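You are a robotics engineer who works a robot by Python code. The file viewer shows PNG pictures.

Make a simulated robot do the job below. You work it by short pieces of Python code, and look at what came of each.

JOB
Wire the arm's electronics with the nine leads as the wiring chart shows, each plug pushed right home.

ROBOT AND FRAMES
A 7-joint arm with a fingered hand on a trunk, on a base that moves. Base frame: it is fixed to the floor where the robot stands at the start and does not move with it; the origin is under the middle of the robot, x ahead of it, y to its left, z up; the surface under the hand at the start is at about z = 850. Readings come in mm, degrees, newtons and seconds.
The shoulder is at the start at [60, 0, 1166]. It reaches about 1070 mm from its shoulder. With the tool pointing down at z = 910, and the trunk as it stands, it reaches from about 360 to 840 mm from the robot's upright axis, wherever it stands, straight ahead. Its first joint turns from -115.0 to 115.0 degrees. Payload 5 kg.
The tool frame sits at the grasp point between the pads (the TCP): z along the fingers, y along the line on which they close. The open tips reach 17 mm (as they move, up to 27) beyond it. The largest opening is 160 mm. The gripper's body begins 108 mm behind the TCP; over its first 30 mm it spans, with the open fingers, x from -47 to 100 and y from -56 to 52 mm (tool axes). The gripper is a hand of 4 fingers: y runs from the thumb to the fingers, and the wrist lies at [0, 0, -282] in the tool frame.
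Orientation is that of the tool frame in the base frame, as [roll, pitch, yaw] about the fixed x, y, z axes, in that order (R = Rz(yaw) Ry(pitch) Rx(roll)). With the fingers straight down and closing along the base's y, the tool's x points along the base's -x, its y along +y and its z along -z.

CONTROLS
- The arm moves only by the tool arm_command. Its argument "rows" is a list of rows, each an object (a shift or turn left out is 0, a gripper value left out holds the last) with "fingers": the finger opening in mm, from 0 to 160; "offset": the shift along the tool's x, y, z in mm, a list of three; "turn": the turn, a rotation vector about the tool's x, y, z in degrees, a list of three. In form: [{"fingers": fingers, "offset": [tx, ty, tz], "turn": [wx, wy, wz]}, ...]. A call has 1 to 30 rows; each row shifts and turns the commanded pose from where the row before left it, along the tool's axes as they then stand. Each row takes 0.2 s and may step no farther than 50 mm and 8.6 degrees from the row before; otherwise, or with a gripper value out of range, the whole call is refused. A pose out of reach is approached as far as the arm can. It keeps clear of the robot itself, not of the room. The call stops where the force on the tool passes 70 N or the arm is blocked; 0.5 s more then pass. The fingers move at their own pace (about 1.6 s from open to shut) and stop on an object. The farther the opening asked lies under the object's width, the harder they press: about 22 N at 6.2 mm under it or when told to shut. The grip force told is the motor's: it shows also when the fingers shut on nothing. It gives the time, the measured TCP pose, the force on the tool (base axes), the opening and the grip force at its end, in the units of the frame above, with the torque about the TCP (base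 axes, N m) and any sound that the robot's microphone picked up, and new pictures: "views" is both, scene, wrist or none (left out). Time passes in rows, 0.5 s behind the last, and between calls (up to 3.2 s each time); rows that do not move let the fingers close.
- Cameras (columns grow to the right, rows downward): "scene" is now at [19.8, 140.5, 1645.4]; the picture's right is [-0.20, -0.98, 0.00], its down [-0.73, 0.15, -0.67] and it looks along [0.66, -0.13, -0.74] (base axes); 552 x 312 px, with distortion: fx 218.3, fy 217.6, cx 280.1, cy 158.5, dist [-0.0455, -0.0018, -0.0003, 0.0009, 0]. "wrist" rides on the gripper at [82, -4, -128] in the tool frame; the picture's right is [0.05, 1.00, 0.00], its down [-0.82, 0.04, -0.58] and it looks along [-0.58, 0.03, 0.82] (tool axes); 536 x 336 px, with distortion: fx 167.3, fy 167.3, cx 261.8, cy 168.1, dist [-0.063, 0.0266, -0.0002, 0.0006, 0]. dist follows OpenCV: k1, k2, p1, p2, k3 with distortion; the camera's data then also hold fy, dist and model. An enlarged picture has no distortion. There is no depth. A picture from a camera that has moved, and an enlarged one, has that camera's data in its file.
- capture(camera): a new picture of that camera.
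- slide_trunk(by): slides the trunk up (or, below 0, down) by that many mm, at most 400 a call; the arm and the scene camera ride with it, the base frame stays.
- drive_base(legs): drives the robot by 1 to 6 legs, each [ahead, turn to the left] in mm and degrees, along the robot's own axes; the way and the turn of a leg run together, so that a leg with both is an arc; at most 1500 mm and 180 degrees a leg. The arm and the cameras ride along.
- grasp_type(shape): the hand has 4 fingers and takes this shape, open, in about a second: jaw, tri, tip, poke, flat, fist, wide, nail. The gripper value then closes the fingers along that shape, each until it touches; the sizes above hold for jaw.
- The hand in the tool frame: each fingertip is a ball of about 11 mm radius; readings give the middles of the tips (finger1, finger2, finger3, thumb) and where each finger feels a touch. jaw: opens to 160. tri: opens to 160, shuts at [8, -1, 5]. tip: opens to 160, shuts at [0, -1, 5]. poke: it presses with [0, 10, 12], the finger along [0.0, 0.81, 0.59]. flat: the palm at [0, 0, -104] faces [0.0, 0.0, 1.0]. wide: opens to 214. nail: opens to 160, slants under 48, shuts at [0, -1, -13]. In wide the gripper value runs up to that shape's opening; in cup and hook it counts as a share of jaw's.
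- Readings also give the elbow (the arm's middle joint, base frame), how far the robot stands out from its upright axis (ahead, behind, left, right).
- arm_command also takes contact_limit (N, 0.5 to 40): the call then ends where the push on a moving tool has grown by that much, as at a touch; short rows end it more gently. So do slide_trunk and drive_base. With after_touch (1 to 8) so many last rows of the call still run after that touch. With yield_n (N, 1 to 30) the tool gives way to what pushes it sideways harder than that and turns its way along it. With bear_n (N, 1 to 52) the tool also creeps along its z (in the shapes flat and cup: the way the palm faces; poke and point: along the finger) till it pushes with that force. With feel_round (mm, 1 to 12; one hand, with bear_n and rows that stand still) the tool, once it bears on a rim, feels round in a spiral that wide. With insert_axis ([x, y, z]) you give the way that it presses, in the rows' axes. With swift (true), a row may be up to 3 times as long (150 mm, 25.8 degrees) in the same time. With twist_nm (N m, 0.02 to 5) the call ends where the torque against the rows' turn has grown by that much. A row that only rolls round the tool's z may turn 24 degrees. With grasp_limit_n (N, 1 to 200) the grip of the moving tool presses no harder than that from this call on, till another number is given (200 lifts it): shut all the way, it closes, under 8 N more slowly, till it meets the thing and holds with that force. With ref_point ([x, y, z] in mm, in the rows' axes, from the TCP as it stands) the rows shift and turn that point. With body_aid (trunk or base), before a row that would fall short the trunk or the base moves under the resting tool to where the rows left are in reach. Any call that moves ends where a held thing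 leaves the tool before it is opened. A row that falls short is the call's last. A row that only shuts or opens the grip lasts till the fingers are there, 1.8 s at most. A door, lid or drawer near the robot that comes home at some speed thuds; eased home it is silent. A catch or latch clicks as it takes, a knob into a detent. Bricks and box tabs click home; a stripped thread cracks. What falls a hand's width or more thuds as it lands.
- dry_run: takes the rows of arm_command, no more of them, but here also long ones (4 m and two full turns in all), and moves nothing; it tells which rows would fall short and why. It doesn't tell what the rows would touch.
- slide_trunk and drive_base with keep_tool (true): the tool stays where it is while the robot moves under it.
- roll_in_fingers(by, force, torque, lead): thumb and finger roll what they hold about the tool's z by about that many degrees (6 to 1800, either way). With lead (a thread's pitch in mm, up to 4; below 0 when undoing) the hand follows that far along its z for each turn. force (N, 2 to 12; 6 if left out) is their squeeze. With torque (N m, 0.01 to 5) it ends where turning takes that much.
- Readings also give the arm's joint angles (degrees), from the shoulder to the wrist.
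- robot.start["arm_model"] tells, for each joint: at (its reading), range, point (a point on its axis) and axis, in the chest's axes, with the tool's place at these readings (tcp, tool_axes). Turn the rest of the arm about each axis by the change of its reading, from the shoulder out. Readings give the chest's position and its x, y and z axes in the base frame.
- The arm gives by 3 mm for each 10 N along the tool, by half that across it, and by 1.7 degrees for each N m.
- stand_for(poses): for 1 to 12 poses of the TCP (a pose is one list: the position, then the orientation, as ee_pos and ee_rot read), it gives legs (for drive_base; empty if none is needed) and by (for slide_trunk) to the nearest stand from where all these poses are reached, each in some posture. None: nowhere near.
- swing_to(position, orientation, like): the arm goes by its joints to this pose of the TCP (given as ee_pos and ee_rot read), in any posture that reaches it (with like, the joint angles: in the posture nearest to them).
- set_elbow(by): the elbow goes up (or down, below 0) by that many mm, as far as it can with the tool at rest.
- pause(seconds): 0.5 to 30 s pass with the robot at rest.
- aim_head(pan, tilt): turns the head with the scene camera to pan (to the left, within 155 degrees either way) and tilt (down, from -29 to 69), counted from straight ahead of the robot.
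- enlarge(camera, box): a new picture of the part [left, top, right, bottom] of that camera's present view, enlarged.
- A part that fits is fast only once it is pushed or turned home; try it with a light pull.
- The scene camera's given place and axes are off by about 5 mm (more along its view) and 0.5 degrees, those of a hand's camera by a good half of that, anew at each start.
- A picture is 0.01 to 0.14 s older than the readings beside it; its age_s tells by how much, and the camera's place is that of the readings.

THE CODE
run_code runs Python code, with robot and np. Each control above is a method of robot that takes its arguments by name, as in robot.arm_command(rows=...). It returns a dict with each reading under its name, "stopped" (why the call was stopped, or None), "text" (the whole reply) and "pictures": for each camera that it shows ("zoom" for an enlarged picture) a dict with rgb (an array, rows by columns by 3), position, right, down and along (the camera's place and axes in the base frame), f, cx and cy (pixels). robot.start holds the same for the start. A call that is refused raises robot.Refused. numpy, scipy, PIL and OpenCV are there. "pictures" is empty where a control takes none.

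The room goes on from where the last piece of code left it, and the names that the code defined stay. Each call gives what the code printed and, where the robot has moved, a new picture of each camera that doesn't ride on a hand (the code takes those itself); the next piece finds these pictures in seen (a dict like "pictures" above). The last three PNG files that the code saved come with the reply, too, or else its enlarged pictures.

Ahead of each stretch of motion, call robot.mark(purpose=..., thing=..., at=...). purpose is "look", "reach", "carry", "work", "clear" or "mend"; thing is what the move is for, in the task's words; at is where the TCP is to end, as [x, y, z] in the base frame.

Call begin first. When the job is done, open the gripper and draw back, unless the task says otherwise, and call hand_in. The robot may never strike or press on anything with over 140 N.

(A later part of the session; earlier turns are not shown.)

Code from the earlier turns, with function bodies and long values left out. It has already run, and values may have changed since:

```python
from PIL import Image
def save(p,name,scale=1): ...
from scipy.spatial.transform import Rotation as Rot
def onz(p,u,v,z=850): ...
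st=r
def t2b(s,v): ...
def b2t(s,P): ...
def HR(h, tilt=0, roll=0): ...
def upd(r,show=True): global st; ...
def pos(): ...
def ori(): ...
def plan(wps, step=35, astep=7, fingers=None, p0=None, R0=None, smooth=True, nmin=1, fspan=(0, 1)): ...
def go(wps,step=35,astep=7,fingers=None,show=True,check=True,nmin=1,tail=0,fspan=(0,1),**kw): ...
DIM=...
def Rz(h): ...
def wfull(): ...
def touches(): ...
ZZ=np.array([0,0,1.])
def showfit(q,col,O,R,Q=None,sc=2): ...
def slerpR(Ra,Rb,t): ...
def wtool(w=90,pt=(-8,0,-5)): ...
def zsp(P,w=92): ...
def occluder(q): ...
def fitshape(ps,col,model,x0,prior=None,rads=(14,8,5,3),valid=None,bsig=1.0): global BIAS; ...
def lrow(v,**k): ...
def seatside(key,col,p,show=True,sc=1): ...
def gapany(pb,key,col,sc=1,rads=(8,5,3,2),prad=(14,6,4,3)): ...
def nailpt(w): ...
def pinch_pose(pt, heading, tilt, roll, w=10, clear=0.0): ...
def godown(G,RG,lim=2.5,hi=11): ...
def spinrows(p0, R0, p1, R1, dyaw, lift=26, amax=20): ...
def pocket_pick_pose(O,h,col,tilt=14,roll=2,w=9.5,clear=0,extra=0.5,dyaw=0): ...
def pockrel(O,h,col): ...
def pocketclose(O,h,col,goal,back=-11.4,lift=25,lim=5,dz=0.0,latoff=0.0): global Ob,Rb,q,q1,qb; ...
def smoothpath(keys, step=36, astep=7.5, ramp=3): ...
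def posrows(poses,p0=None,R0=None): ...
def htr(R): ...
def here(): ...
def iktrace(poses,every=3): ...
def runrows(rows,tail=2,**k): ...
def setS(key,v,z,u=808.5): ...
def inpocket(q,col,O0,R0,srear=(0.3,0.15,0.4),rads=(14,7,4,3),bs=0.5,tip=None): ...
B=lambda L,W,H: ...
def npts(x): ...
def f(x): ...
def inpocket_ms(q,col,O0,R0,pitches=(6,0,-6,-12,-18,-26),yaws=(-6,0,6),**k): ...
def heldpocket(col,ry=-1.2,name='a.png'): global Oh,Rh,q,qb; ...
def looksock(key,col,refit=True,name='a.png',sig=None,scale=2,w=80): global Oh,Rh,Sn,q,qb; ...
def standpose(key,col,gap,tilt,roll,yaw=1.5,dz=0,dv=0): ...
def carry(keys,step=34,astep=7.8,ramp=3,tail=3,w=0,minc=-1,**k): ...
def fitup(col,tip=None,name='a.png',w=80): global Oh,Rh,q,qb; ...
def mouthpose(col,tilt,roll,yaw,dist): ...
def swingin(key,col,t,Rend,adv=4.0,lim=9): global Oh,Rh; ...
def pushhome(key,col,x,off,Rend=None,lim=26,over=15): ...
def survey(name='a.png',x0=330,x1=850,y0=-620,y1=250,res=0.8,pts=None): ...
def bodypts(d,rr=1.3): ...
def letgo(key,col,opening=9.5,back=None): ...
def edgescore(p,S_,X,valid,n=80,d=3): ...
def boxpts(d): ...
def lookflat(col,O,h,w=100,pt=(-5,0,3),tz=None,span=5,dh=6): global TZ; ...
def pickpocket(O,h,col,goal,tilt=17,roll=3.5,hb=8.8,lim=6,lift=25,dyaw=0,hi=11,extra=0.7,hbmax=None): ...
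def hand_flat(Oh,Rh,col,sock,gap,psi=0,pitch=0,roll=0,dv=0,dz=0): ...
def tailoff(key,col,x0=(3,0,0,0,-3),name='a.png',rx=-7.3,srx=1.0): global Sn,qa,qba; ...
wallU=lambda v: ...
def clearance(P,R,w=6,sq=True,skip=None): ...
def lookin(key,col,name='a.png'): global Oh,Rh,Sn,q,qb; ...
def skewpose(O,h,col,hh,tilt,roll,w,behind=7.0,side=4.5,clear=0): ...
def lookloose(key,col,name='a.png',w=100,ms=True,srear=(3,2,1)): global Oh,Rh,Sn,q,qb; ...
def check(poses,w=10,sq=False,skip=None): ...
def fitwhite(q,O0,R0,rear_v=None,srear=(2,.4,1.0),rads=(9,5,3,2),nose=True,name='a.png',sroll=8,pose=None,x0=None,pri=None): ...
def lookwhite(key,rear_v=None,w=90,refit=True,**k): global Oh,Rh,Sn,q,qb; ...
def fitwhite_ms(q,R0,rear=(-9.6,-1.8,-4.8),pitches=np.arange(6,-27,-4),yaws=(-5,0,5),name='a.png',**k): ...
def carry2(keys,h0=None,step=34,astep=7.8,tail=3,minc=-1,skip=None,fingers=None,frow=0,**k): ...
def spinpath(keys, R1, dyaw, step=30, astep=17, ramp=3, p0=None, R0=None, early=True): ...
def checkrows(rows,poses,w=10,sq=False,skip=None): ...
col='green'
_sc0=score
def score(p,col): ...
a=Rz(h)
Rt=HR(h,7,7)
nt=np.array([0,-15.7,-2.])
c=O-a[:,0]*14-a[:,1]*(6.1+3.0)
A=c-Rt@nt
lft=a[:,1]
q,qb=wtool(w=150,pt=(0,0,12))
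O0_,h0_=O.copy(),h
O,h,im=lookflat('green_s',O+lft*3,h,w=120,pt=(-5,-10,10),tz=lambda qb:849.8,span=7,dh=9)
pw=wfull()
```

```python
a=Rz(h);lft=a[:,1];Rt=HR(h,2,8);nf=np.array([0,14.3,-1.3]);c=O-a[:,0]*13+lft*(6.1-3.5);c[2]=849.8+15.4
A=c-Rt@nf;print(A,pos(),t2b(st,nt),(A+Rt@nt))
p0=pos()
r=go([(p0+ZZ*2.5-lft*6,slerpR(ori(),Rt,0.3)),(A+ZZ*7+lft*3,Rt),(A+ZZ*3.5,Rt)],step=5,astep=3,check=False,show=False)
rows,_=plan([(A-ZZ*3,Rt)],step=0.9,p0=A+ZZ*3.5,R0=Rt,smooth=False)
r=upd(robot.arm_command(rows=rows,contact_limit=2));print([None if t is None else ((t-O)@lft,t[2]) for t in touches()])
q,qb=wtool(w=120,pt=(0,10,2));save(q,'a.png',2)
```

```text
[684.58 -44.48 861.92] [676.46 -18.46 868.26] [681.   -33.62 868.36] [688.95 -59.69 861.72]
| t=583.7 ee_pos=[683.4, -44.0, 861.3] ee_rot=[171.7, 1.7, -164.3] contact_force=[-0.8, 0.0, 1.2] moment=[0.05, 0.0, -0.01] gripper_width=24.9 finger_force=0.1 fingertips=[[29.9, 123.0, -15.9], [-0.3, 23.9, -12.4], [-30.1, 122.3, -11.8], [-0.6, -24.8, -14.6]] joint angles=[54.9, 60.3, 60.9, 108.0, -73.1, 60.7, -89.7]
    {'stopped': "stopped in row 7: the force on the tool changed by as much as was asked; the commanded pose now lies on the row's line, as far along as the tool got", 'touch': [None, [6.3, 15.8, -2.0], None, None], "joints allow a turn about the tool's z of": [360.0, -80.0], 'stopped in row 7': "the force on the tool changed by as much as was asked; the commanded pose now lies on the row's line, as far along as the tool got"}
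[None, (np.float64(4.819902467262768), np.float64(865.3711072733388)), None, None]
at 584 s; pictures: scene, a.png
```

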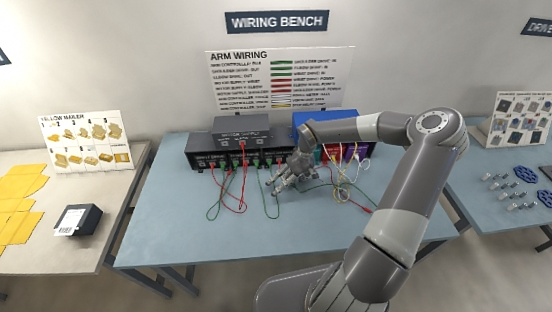

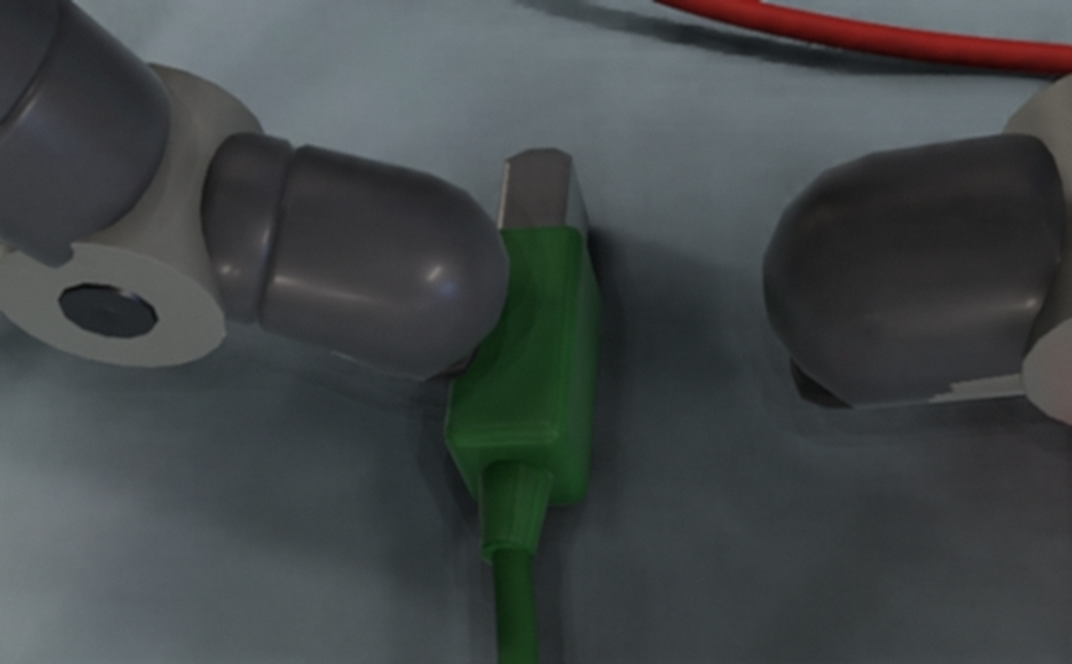

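```python
p0=pos()
wp=[(0.5,-0.7),(3,-0.7),(5.5,-0.9),(8,-1.7),(10.4,-2.8),(12.6,-3.8),(15,-3.8),(18,-3.0),(21,-1),(24,3)]
rows=[];pv=np.zeros(3)
for l_,z_ in wp:
    v=lft*l_+ZZ*z_;rows.append(lrow(v-pv));pv=v
r=upd(robot.arm_command(rows=rows+[dict()]))
q,qb=wtool(w=150,pt=(0,0,8));save(q,'a.png',2)
```

```text
| t=586.1 ee_pos=[676.8, -19.7, 865.0] ee_rot=[171.7, 1.9, -164.2] contact_force=[0.4, 1.0, 0.1] moment=[-0.03, 0.01, 0.01] gripper_width=26.3 finger_force=0.0 fingertips=[[29.9, 123.0, -15.9], [-0.2, 24.1, -10.6], [-30.1, 122.3, -11.8], [0.4, -26.0, -13.9]] joint angles=[53.4, 59.2, 61.2, 110.1, -73.0, 59.4, -85.9]
    {"joints allow a turn about the tool's z of": [360.0, -80.0]}
at 586 s; pictures: scene, a.png
```

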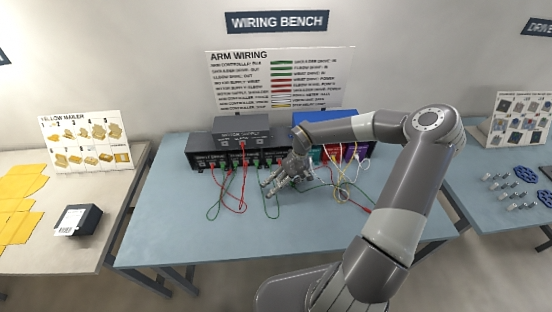

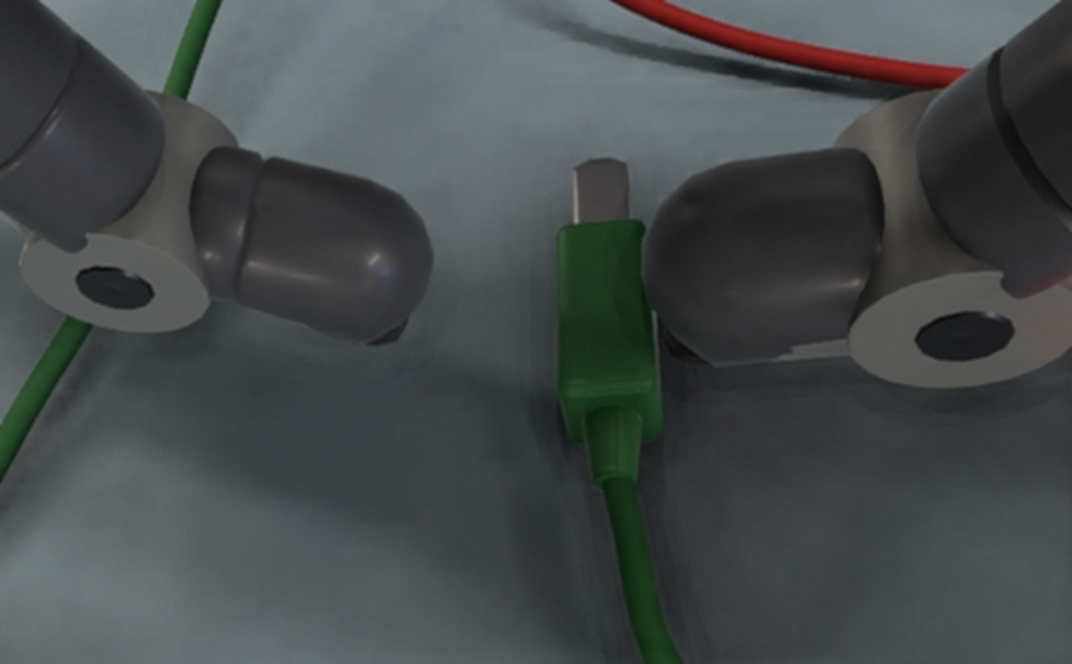

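```python
O0_,h0_=O.copy(),h
O,h,im=lookflat('green_s',O+lft*2,h,w=120,pt=(-3,-8,8),tz=lambda qb:849.8,span=7,dh=9);Image.fromarray(im).resize((1072,672)).save('a.png')
print('moved',(O-O0_)@a[:,0],(O-O0_)@a[:,1],h-h0_,'thumb nail',(t2b(st,[0,-16.9,-2])-O)@lft,t2b(st,[0,-16.9,-2])[2])
im,tp=survey(name='c.png',x0=360,x1=850,y0=-600,y1=100,res=0.7,pts=([650,-450,855],[470,-400,855],[700,-200,855],[500,-220,855],[640,-130,855]))
qa,qba=wtool(w=170,pt=tuple(b2t(st,np.array([610,-150,880.]))));save(qa,'b.png',2)
```

```text
plug [690.39 -25.26 857.5 ] 19.0 e 0.29 bias -0.3 99 back,lat,nailh [13.9  6.9 13. ]
moved -1.9927106571519817 5.438367318444509 2.6883411315498122 thumb nail -8.28878117606191 864.1364514529869
at 586 s; pictures: a.png, c.png, b.png
```

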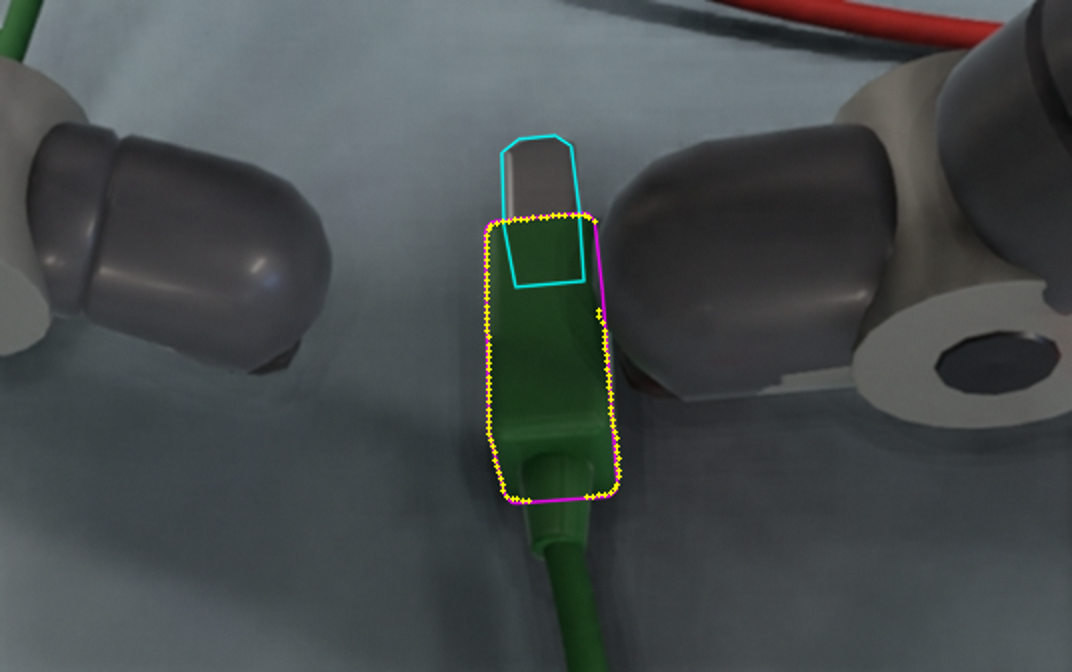

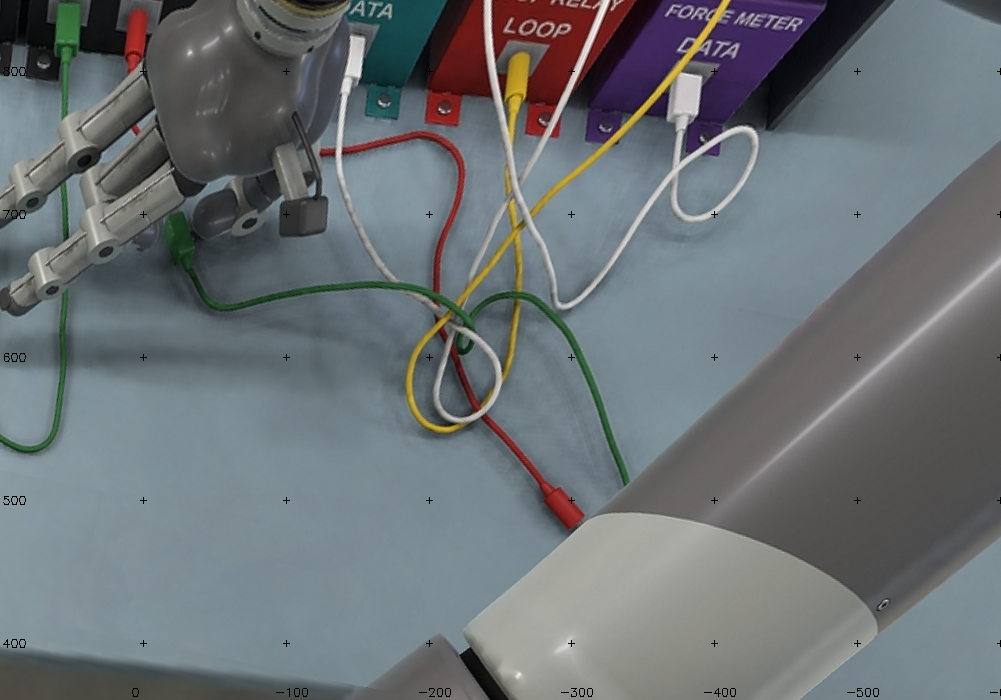

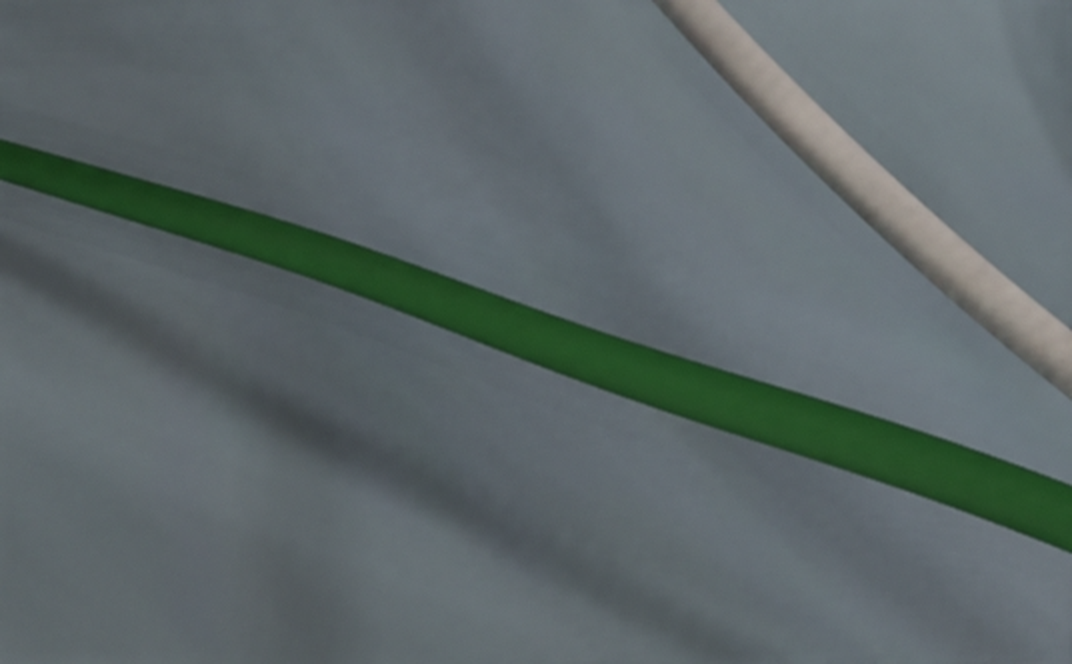

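```python
a=Rz(h);lft=a[:,1];Rt=HR(h,2,14);kn=np.array([0,-50.5,-17.5]);c=O-a[:,0]*12+lft*(6.1-2.5);c[2]=849.8+15.4+12.2
A=c-Rt@kn;print(A,pos(),clearance(A,Rt,w=26,sq=False))
p0=pos()
r=go([(p0+ZZ*7+lft*1,slerpR(ori(),Rt,0.1)),((p0+A)/2+ZZ*10,slerpR(ori(),Rt,0.7)),(A+ZZ*6,Rt),(A+ZZ*3.5,Rt)],step=7,astep=3,check=False,show=False)
rows,_=plan([(A-ZZ*4,Rt)],step=0.9,p0=A+ZZ*3.5,R0=Rt,smooth=False)
r=upd(robot.arm_command(rows=rows,contact_limit=2.5));print([None if t is None else ((t-O)@lft,t[2]) for t in touches()])
q,qb=wtool(w=130,pt=(0,-48,0));save(q,'a.png',2)
```

```text
[661.14  24.78 872.65] [674.98 -20.67 864.59] {}
| t=590.7 ee_pos=[661.7, 26.5, 872.3] ee_rot=[166.0, 1.9, -161.4] contact_force=[0.1, 0.0, 1.2] moment=[-0.08, -0.04, -0.01] gripper_width=25.6 finger_force=0.0 fingertips=[[29.9, 123.0, -15.9], [-0.2, 24.1, -10.6], [-30.1, 122.3, -11.8], [0.4, -26.0, -13.9]] joint angles=[53.5, 61.5, 64.6, 111.2, -69.8, 60.0, -88.5]
    {'stopped': "stopped in row 9: the force on the tool changed by as much as was asked; the commanded pose now lies on the row's line, as far along as the tool got", 'touch': [None, None, None, [-0.6, -52.5, -7.6]], "joints allow a turn about the tool's z of": [360.0, -80.0], 'stopped in row 9': "the force on the tool changed by as much as was asked; the commanded pose now lies on the row's line, as far along as the tool got"}
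[None, None, None, (np.float64(5.491978734450856), np.float64(866.9961696161012))]
at 591 s; pictures: scene, a.png
```

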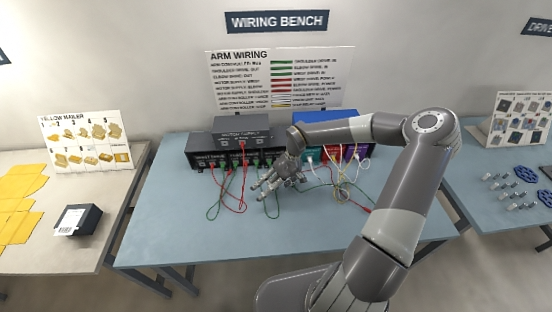

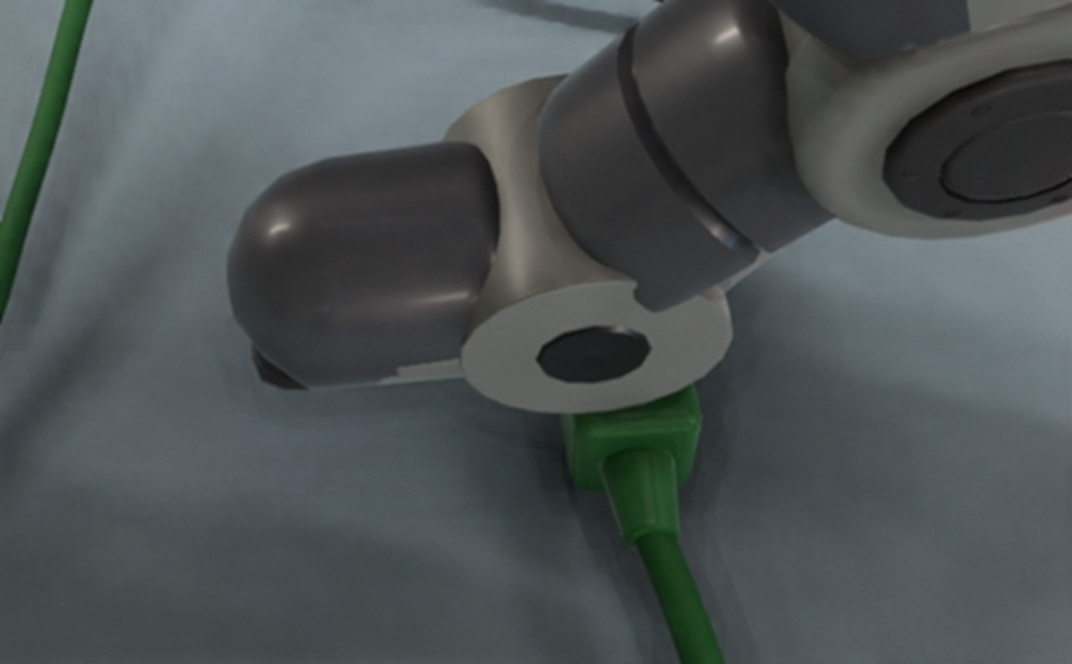

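```python
def slide(wp):
    rows=[];pv=np.zeros(3)
    for l_,z_ in wp:
        v=lft*l_+ZZ*z_;rows.append(lrow(v-pv));pv=v
    return upd(robot.arm_command(rows=rows))
r=slide([(0.3,-0.9),(2.5,-1.0),(5,-1.0),(7.5,-1.1),(10,-1.4)])
print([None if t is None else ((t-O)@lft,t[2]) for t in touches()])
q,qb=wtool(w=130,pt=(0,-48,0));save(q,'a.png',2)
```

```text
| t=592.2 ee_pos=[658.8, 35.4, 870.3] ee_rot=[165.9, 1.9, -161.4] contact_force=[0.4, 0.1, -0.4] moment=[-0.01, 0.03, 0.04] gripper_width=26.2 finger_force=0.1 fingertips=[[29.9, 123.0, -15.9], [-0.2, 24.1, -10.6], [-30.1, 122.3, -11.8], [0.4, -26.0, -13.9]] joint angles=[52.7, 61.3, 64.5, 111.9, -69.9, 59.2, -86.9]
    {"joints allow a turn about the tool's z of": [360.0, -80.0]}
[None, None, None, None]
at 592 s; pictures: scene, a.png
```

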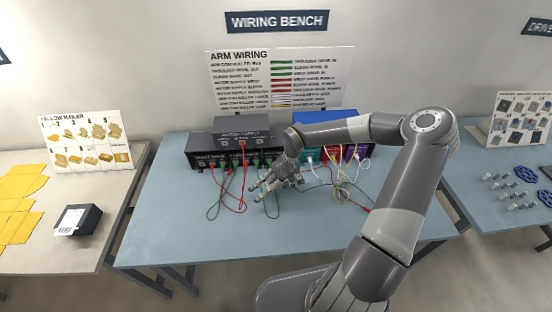

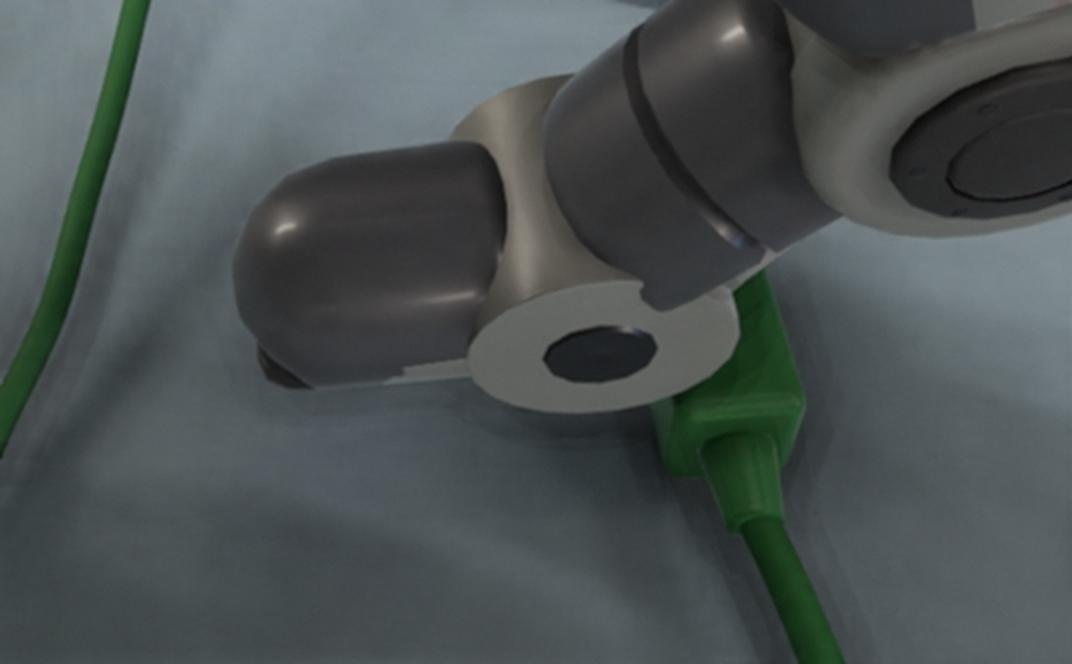

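```python
Rt=HR(38,3,5);tb=np.array([0.1,-88.5,5.7]);c=O-a[:,0]*13+lft*(6.1-3.5);c[2]=849.8+15.4+12.2
A=c-Rt@tb;print(A,pos());p0=pos()
poses=smoothpath([here(),(p0+ZZ*34,22,2,11),(A+ZZ*24,38,3,5),(A+ZZ*13,38,3,5)],step=9,astep=4);rows=posrows(poses);rows[3]['fingers']=160
print(len(rows),robot.dry_run(rows=rows)['text'][:40])
r=runrows(rows,tail=3)
O,h,im=lookflat('green_s',O,h,w=110,pt=tuple(b2t(st,O-a[:,0]*20)),tz=lambda qb:849.8,span=4,dh=6);Image.fromarray(im).resize((1072,672)).save('a.png')
pw=wfull();save(pw[0] if isinstance(pw,tuple) else pw,'b.png',2)
```

```text
[623.12  41.93 890.79] [658.58  35.   870.  ]
12 every row is in reach
fingertips at the 
| t=595.3 ee_pos=[623.2, 41.5, 904.4] ee_rot=[175.1, 3.3, -142.4] contact_force=[0.1, -0.1, -0.5] moment=[0.01, 0.02, -0.01] gripper_width=159.8 finger_force=0.0 fingertips=[[29.9, 123.0, -15.9], [0.3, 90.9, 5.4], [-30.1, 122.3, -11.8], [-0.1, -93.8, 4.3]] joint angles=[52.9, 52.9, 68.3, 120.8, -74.7, 60.3, -94.8]
    {'mean force': [0.1, 0.1, 0.42], "joints allow a turn about the tool's z of": [360.0, -70.0]}
plug [693.09 -25.7  857.5 ] 18.6 e 0.26 bias 0.6 83 back,lat,nailh [-17.5  83.3  54.6]
at 595 s; pictures: scene, a.png, b.png
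```

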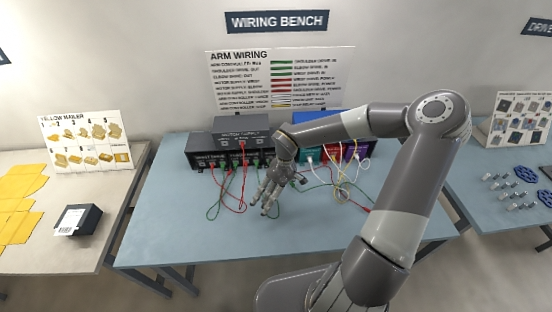

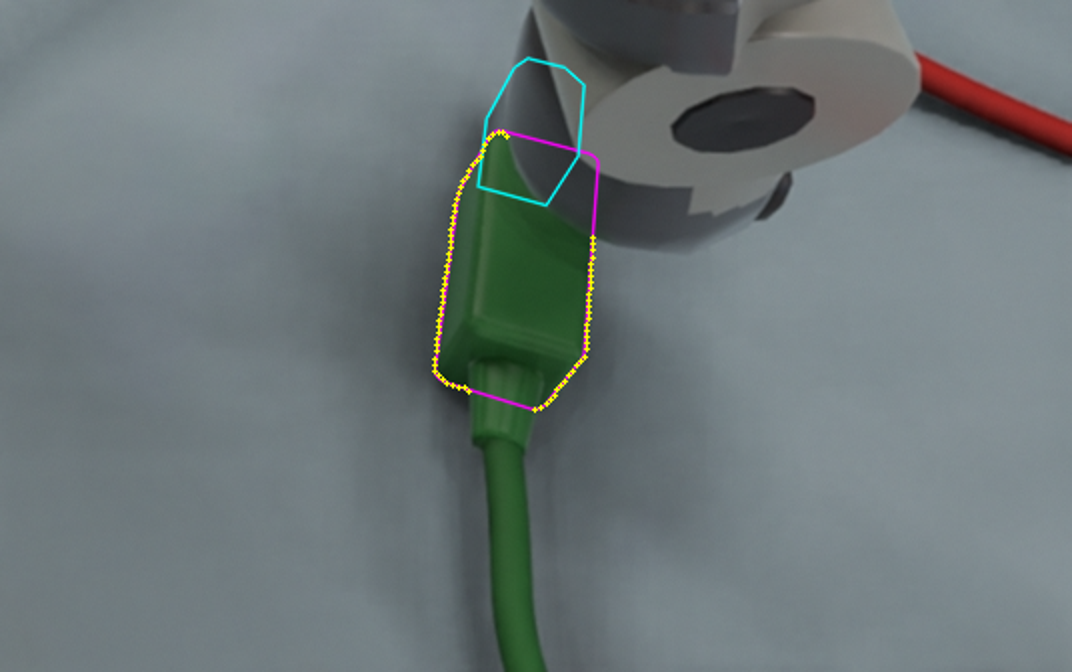

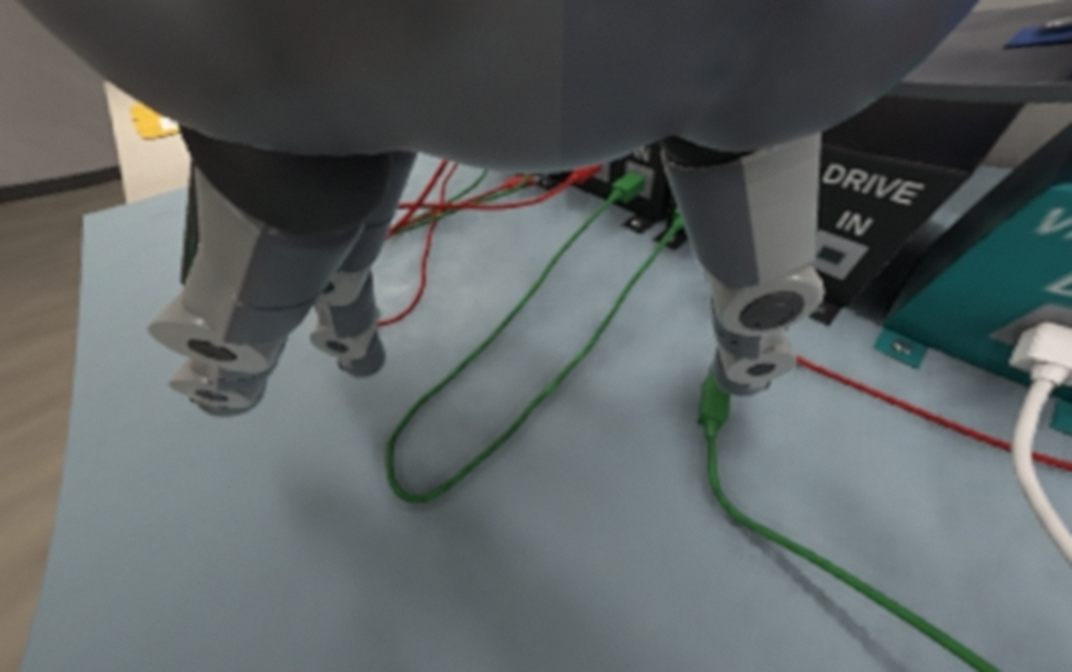

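```python
a=Rz(h);lft=a[:,1];tb=np.array([0,-93.6,4.3]);c=O-a[:,0]*13+lft*(6.1-4.0);c[2]=849.8+15.4+12.2
A=c-Rt@tb
r=go([(A+ZZ*7,Rt),(A+ZZ*3.5,Rt)],step=5,check=False,show=False)
rows,_=plan([(A-ZZ*6,Rt)],step=0.9,p0=A+ZZ*3.5,R0=Rt,smooth=False)
r=upd(robot.arm_command(rows=rows,contact_limit=3));print([None if t is None else ((t-O)@lft,t[2]) for t in touches()],(t2b(st,st['fingertips'][3])-O)@lft,t2b(st,st['fingertips'][3])[2])
q,qb=wtool(w=110,pt=tuple(b2t(st,O-a[:,0]*20)));save(q,'a.png',2)
```

```text
| t=598.5 ee_pos=[622.5, 45.9, 888.2] ee_rot=[175.5, 2.8, -142.2] contact_force=[0.1, -0.6, 1.2] moment=[-0.07, -0.07, 0.0] gripper_width=159.8 finger_force=0.1 fingertips=[[29.9, 123.0, -15.9], [0.3, 90.9, 5.4], [-30.1, 122.3, -11.8], [-0.1, -93.8, 4.3]] joint angles=[50.5, 53.7, 65.9, 120.6, -76.3, 59.1, -92.5]
    {'stopped': "stopped in row 8: the force on the tool changed by as much as was asked; the commanded pose now lies on the row's line, as far along as the tool got", 'touch': [None, None, None, [0.4, -93.3, 15.0]], "joints allow a turn about the tool's z of": [360.0, -80.0], 'stopped in row 8': "the force on the tool changed by as much as was asked; the commanded pose now lies on the row's line, as far along as the tool got"}
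[None, None, None, (np.float64(3.8783499962186827), np.float64(865.9330585439378))] 2.608056261352438 876.5725812351593
at 598 s; pictures: scene, a.png
```

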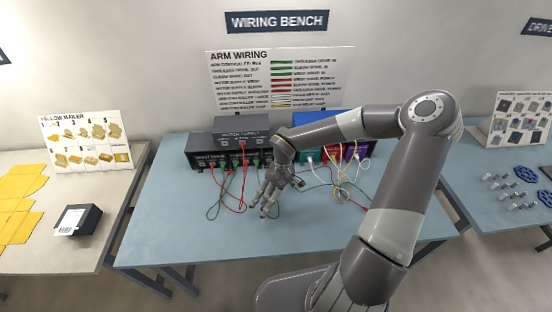

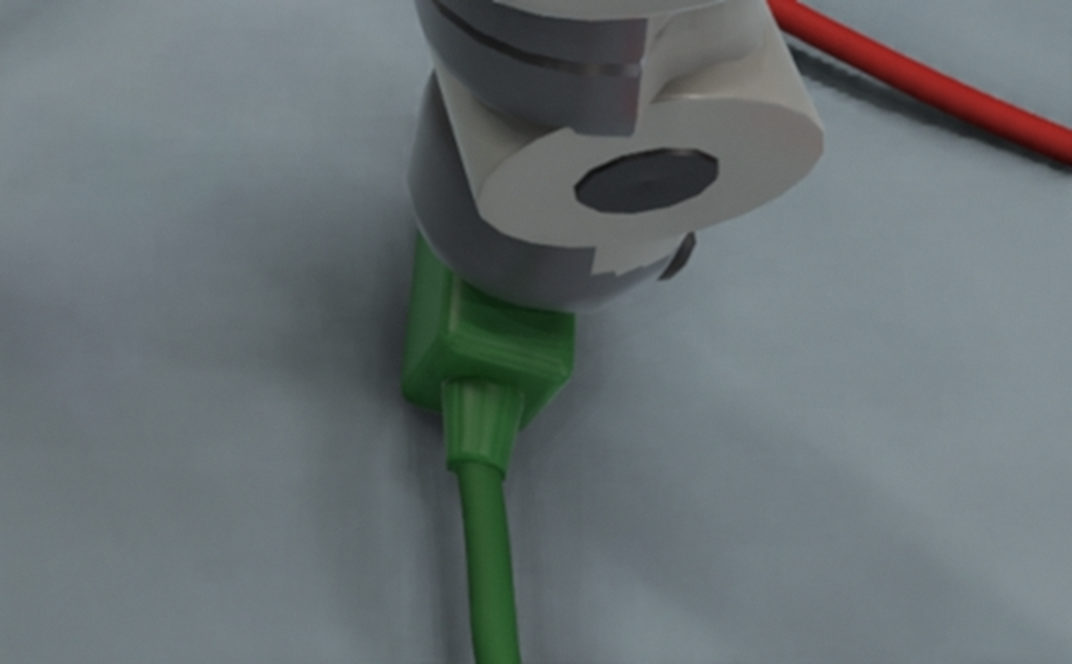

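```python
r=slide([(0.2,-0.8),(2.5,-0.9),(5,-0.8),(7.7,-0.6),(10.4,-0.5),(13,-0.6)])
print([None if t is None else ((t-O)@lft,t[2]) for t in touches()],(t2b(st,st['fingertips'][3])-O)@lft,t2b(st,st['fingertips'][3])[2])
q,qb=wtool(w=110,pt=tuple(b2t(st,O-a[:,0]*20+lft*8)));save(q,'a.png',2)
```

```text
| t=600.1 ee_pos=[618.2, 57.1, 889.3] ee_rot=[176.2, 2.6, -142.3] contact_force=[-0.1, -1.3, 5.3] moment=[-0.4, -0.33, -0.02] gripper_width=159.9 finger_force=0.1 fingertips=[[29.9, 123.0, -15.9], [0.3, 90.9, 5.4], [-30.1, 122.3, -11.8], [0.2, -93.3, 3.5]] joint angles=[49.0, 53.0, 65.9, 121.5, -76.8, 58.4, -89.6]
    {'touch': [None, None, None, [-3.6, -105.6, 12.2]], "joints allow a turn about the tool's z of": [360.0, -80.0]}
[None, None, None, (np.float64(5.0197267519350355), np.float64(870.3113408908538))] 14.693679293287833 879.6252277727783
at 600 s; pictures: scene, a.png
```

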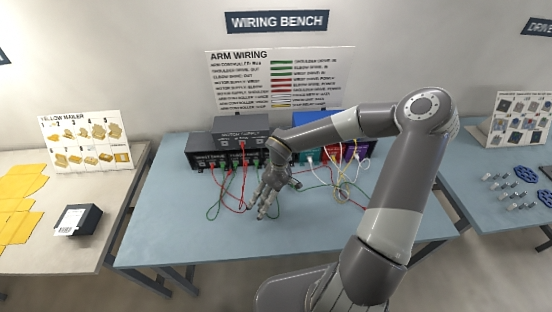

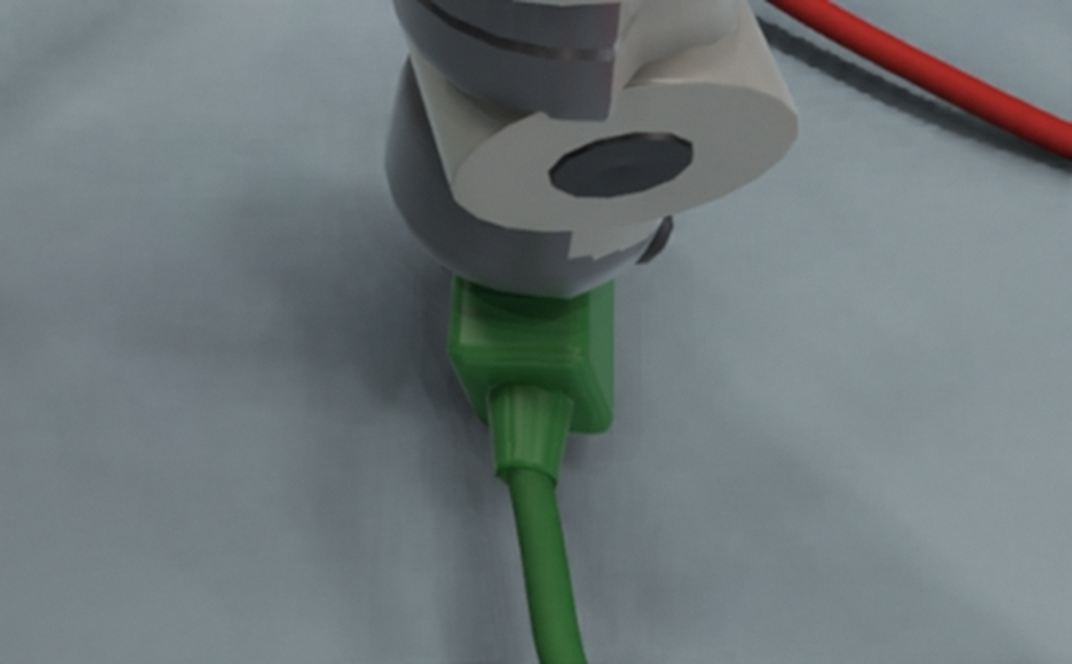

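```python
r=slide([(2,0),(4,-0.3),(6,-0.8),(8.5,-1.8),(11,-3),(14,-3.5),(17,-2),(19,3),(20,9)])
q,qb=wtool(w=110,pt=tuple(b2t(st,O-a[:,0]*20+lft*12)));save(q,'a.png',2)
```

```text
| t=602.7 ee_pos=[613.4, 77.6, 897.4] ee_rot=[175.2, 2.7, -142.2] contact_force=[-0.5, 0.6, 0.2] moment=[0.01, -0.05, -0.03] gripper_width=159.0 finger_force=0.0 fingertips=[[29.9, 123.0, -15.9], [0.3, 90.9, 5.4], [-30.1, 122.3, -11.8], [0.4, -93.0, 4.4]] joint angles=[47.9, 52.6, 67.2, 121.8, -75.2, 58.9, -88.9]
    {"joints allow a turn about the tool's z of": [360.0, -80.0]}
at 603 s; pictures: scene, a.png
```

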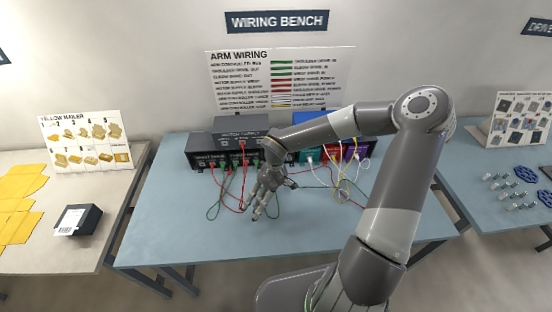

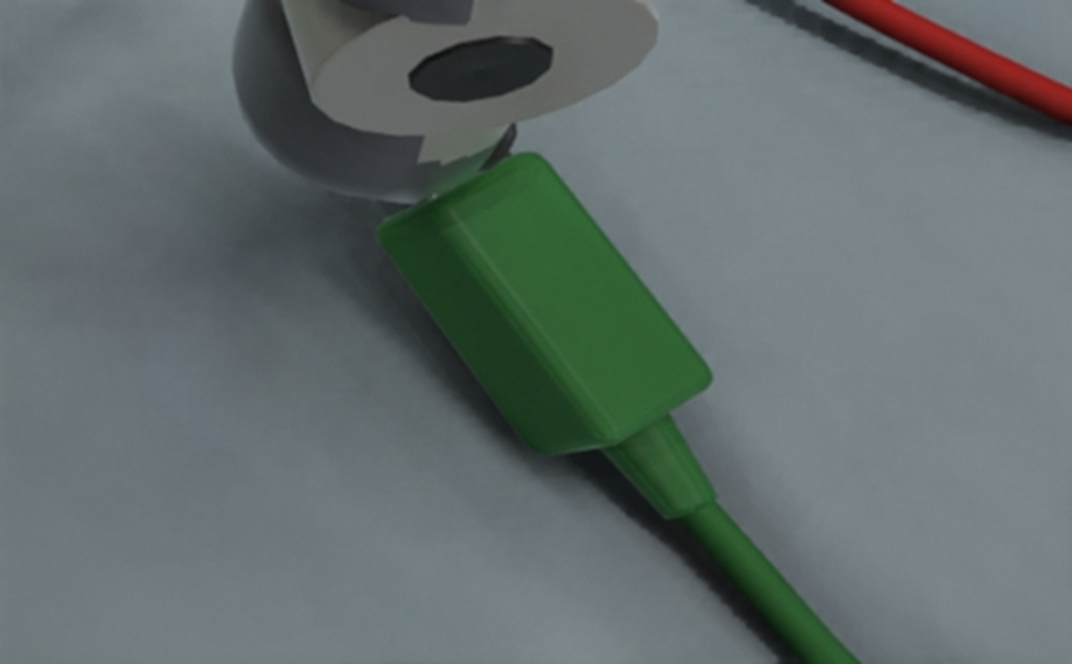

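```python
c=onz(qb,565/2,300/2,862);print(c)
ims=[]
for cc in ('green','green_s'):
    O2,h2,im=lookflat(cc,np.r_[c[:2]+Rz(60)[:2,0]*14,856],60,w=110,pt=tuple(b2t(st,c)),tz=lambda qb:849.8,span=6,dh=15);ims.append(im)
    if cc=='green': Of,hf=O2,h2
Image.fromarray(np.hstack(ims)).save('a.png')
pw=wfull();save(pw[0] if isinstance(pw,tuple) else pw,'b.png',2)
```

```text
[671.53 -24.37 862.  ]
plug [681.81 -11.84 855.9 ] 56.1 e 0.27 bias 0.7 87 back,lat,nailh [ 60.3 106.2  47.1]
plug [680.69 -11.4  857.5 ] 55.8 e 0.43 bias 2.1 86 back,lat,nailh [ 60.1 105.2  47.1]
at 603 s; pictures: a.png, b.png
```

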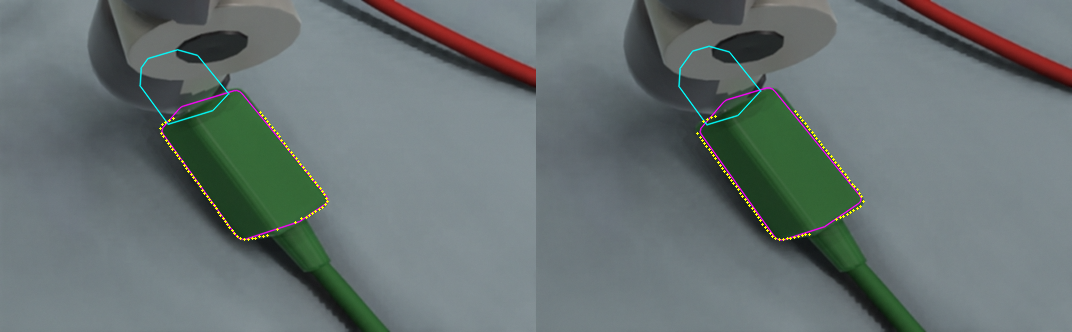

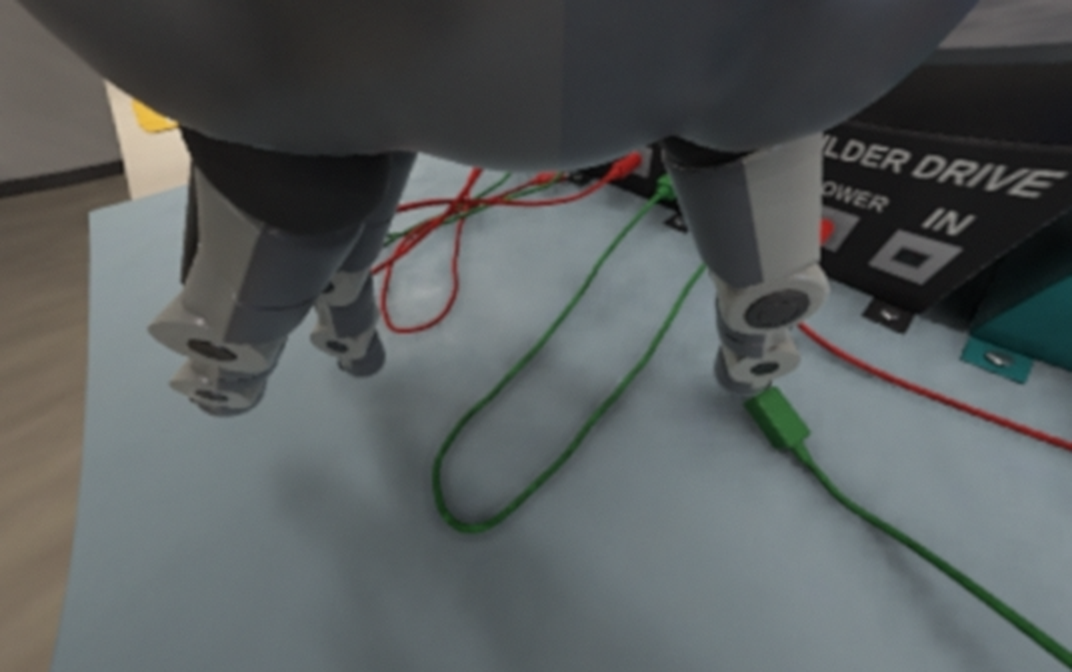

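```python
O,h=Of,hf;POCKET=True
G,RG=pocket_pick_pose(O,h,col,tilt=11,roll=9,clear=17);p0=pos()
robot.mark(purpose='reach',thing='green plug for SHOULDER DRIVE IN',at=[float(v) for v in G-[0,0,17]])
poses=smoothpath([here(),(p0+ZZ*24+np.array([6,-15,0]),40,4,5),(G+ZZ*42+np.array([-6,18,0]),53,10,8),(G,h,11,9)],step=13,astep=4);rows=posrows(poses);rows[1]['fingers']=9.5
print(len(rows),robot.dry_run(rows=rows)['text'][:40],[p_.round() for p_,_ in poses])
r=runrows(rows,tail=2)
O,h,im=lookflat(col,O,h,w=110,pt=(-15,0,12),span=5);Image.fromarray(im).resize((1072,672)).save('b.png')
```

```text
16 every row is in reach
fingertips at the  [array([612.,  75., 900.]), array([613.,  72., 905.]), array([615.,  67., 912.]), array([620.,  56., 916.]), array([624.,  45., 918.]), array([629.,  34., 917.]), array([634.,  23., 916.]), array([639.,  12., 915.]), array([643.,   1., 913.]), array([648.,  -9., 909.]), array([652., -19., 904.]), array([655., -28., 896.]), array([657., -33., 885.]), array([658., -37., 877.]), array([659., -39., 872.]), array([660., -40., 869.])]
| t=606.6 ee_pos=[659.2, -39.8, 867.7] ee_rot=[170.9, 10.9, -125.8] contact_force=[-0.1, -0.8, -0.3] moment=[-0.02, 0.0, -0.03] gripper_width=9.3 finger_force=0.1 fingertips=[[29.9, 123.0, -15.9], [-0.5, 15.4, -11.8], [-29.6, 117.5, -9.1], [-0.3, -16.9, -14.1]] joint angles=[62.0, 63.8, 66.2, 111.1, -73.2, 62.2, -131.4]
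    {'mean force': [-0.03, 0.28, 0.08], "joints allow a turn about the tool's z of": [360.0, -40.0]}
plug [680.36  -7.23 855.4 ] 66.5 e 0.14 bias 1.7 47 back,lat,nailh [-13.3   4.   15. ]
at 607 s; pictures: scene, b.png
```

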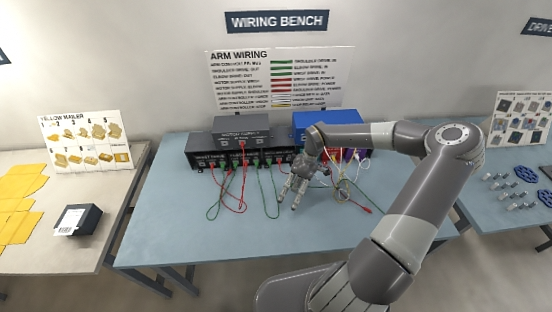

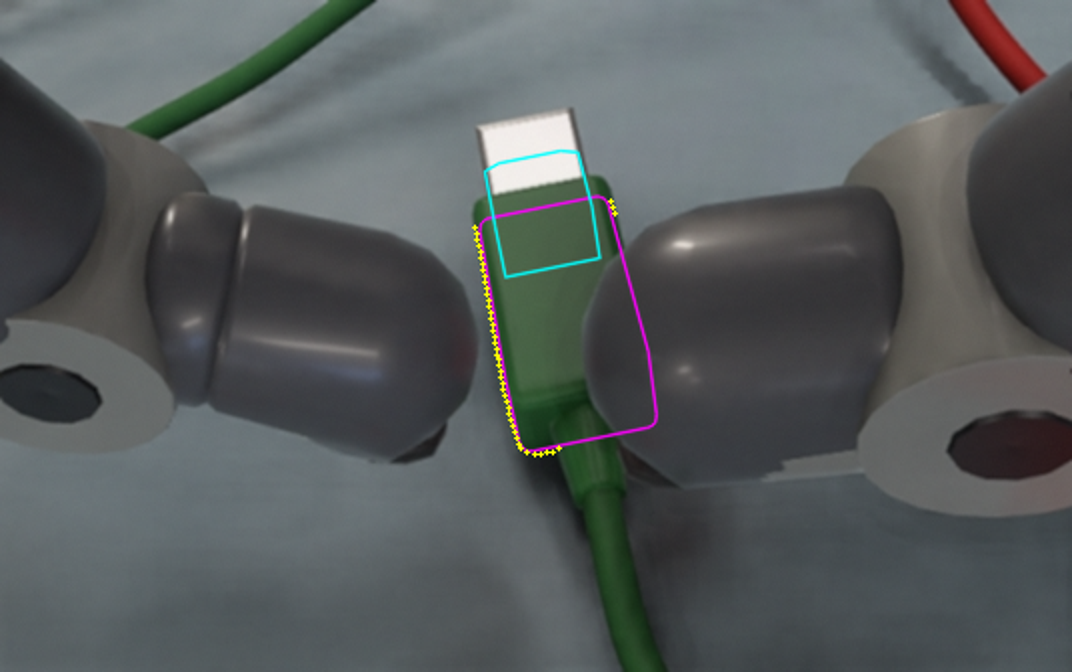

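```python
q,qb=wtool(w=110,pt=(-15,0,12));B=bodypts(DIM[col])
def pose5(x):
    R=Rz(x[2])@Rot.from_euler('yx',[x[3],x[4]],degrees=True).as_matrix() if False else Rz(x[2])@Rot.from_euler('y',x[3],degrees=True).as_matrix()@Rot.from_euler('x',x[4],degrees=True).as_matrix()
    P=B@R.T;o=np.array([x[0],x[1],849.8-P[:,2].min()]);return o,R
best=None
for pi in (0,-8,-16,-24):
    x0=[O[0],O[1],h,pi,0]
    x,Qs,e=fitshape([qb],col,lambda x:B@pose5(x)[1].T+pose5(x)[0],x0,prior=lambda x:[x[4]/8],rads=(12,8,5,3),valid=occluder(q),bsig=.5)
    print(pi,np.round(x,1),round(e,2),len(Qs[0]),round(BIAS,1))
    if best is None or len(Qs[0])-60*e>best[0]: best=(len(Qs[0])-60*e,x,Qs[0])
o,R=pose5(best[1]);Image.fromarray(showfit(qb,col,o,R,best[2],sc=2)).save('a.png')
pw=wfull();save(pw[0] if isinstance(pw,tuple) else pw,'b.png',2)
p=zsp([650,-110,870],w=80);save(p,'c.png',2)
```

```text
0 [679.2  -9.7  66.  -13.1  -1.1] 0.15 73 0.2
-8 [679.2  -9.7  66.  -13.1  -1.2] 0.14 73 0.2
-16 [679.2  -9.7  66.  -13.1  -1.2] 0.14 73 0.2
-24 [680.3  -6.9  65.7 -18.1   1.1] 0.11 46 0.0
at 607 s; pictures: a.png, b.png, c.png
```

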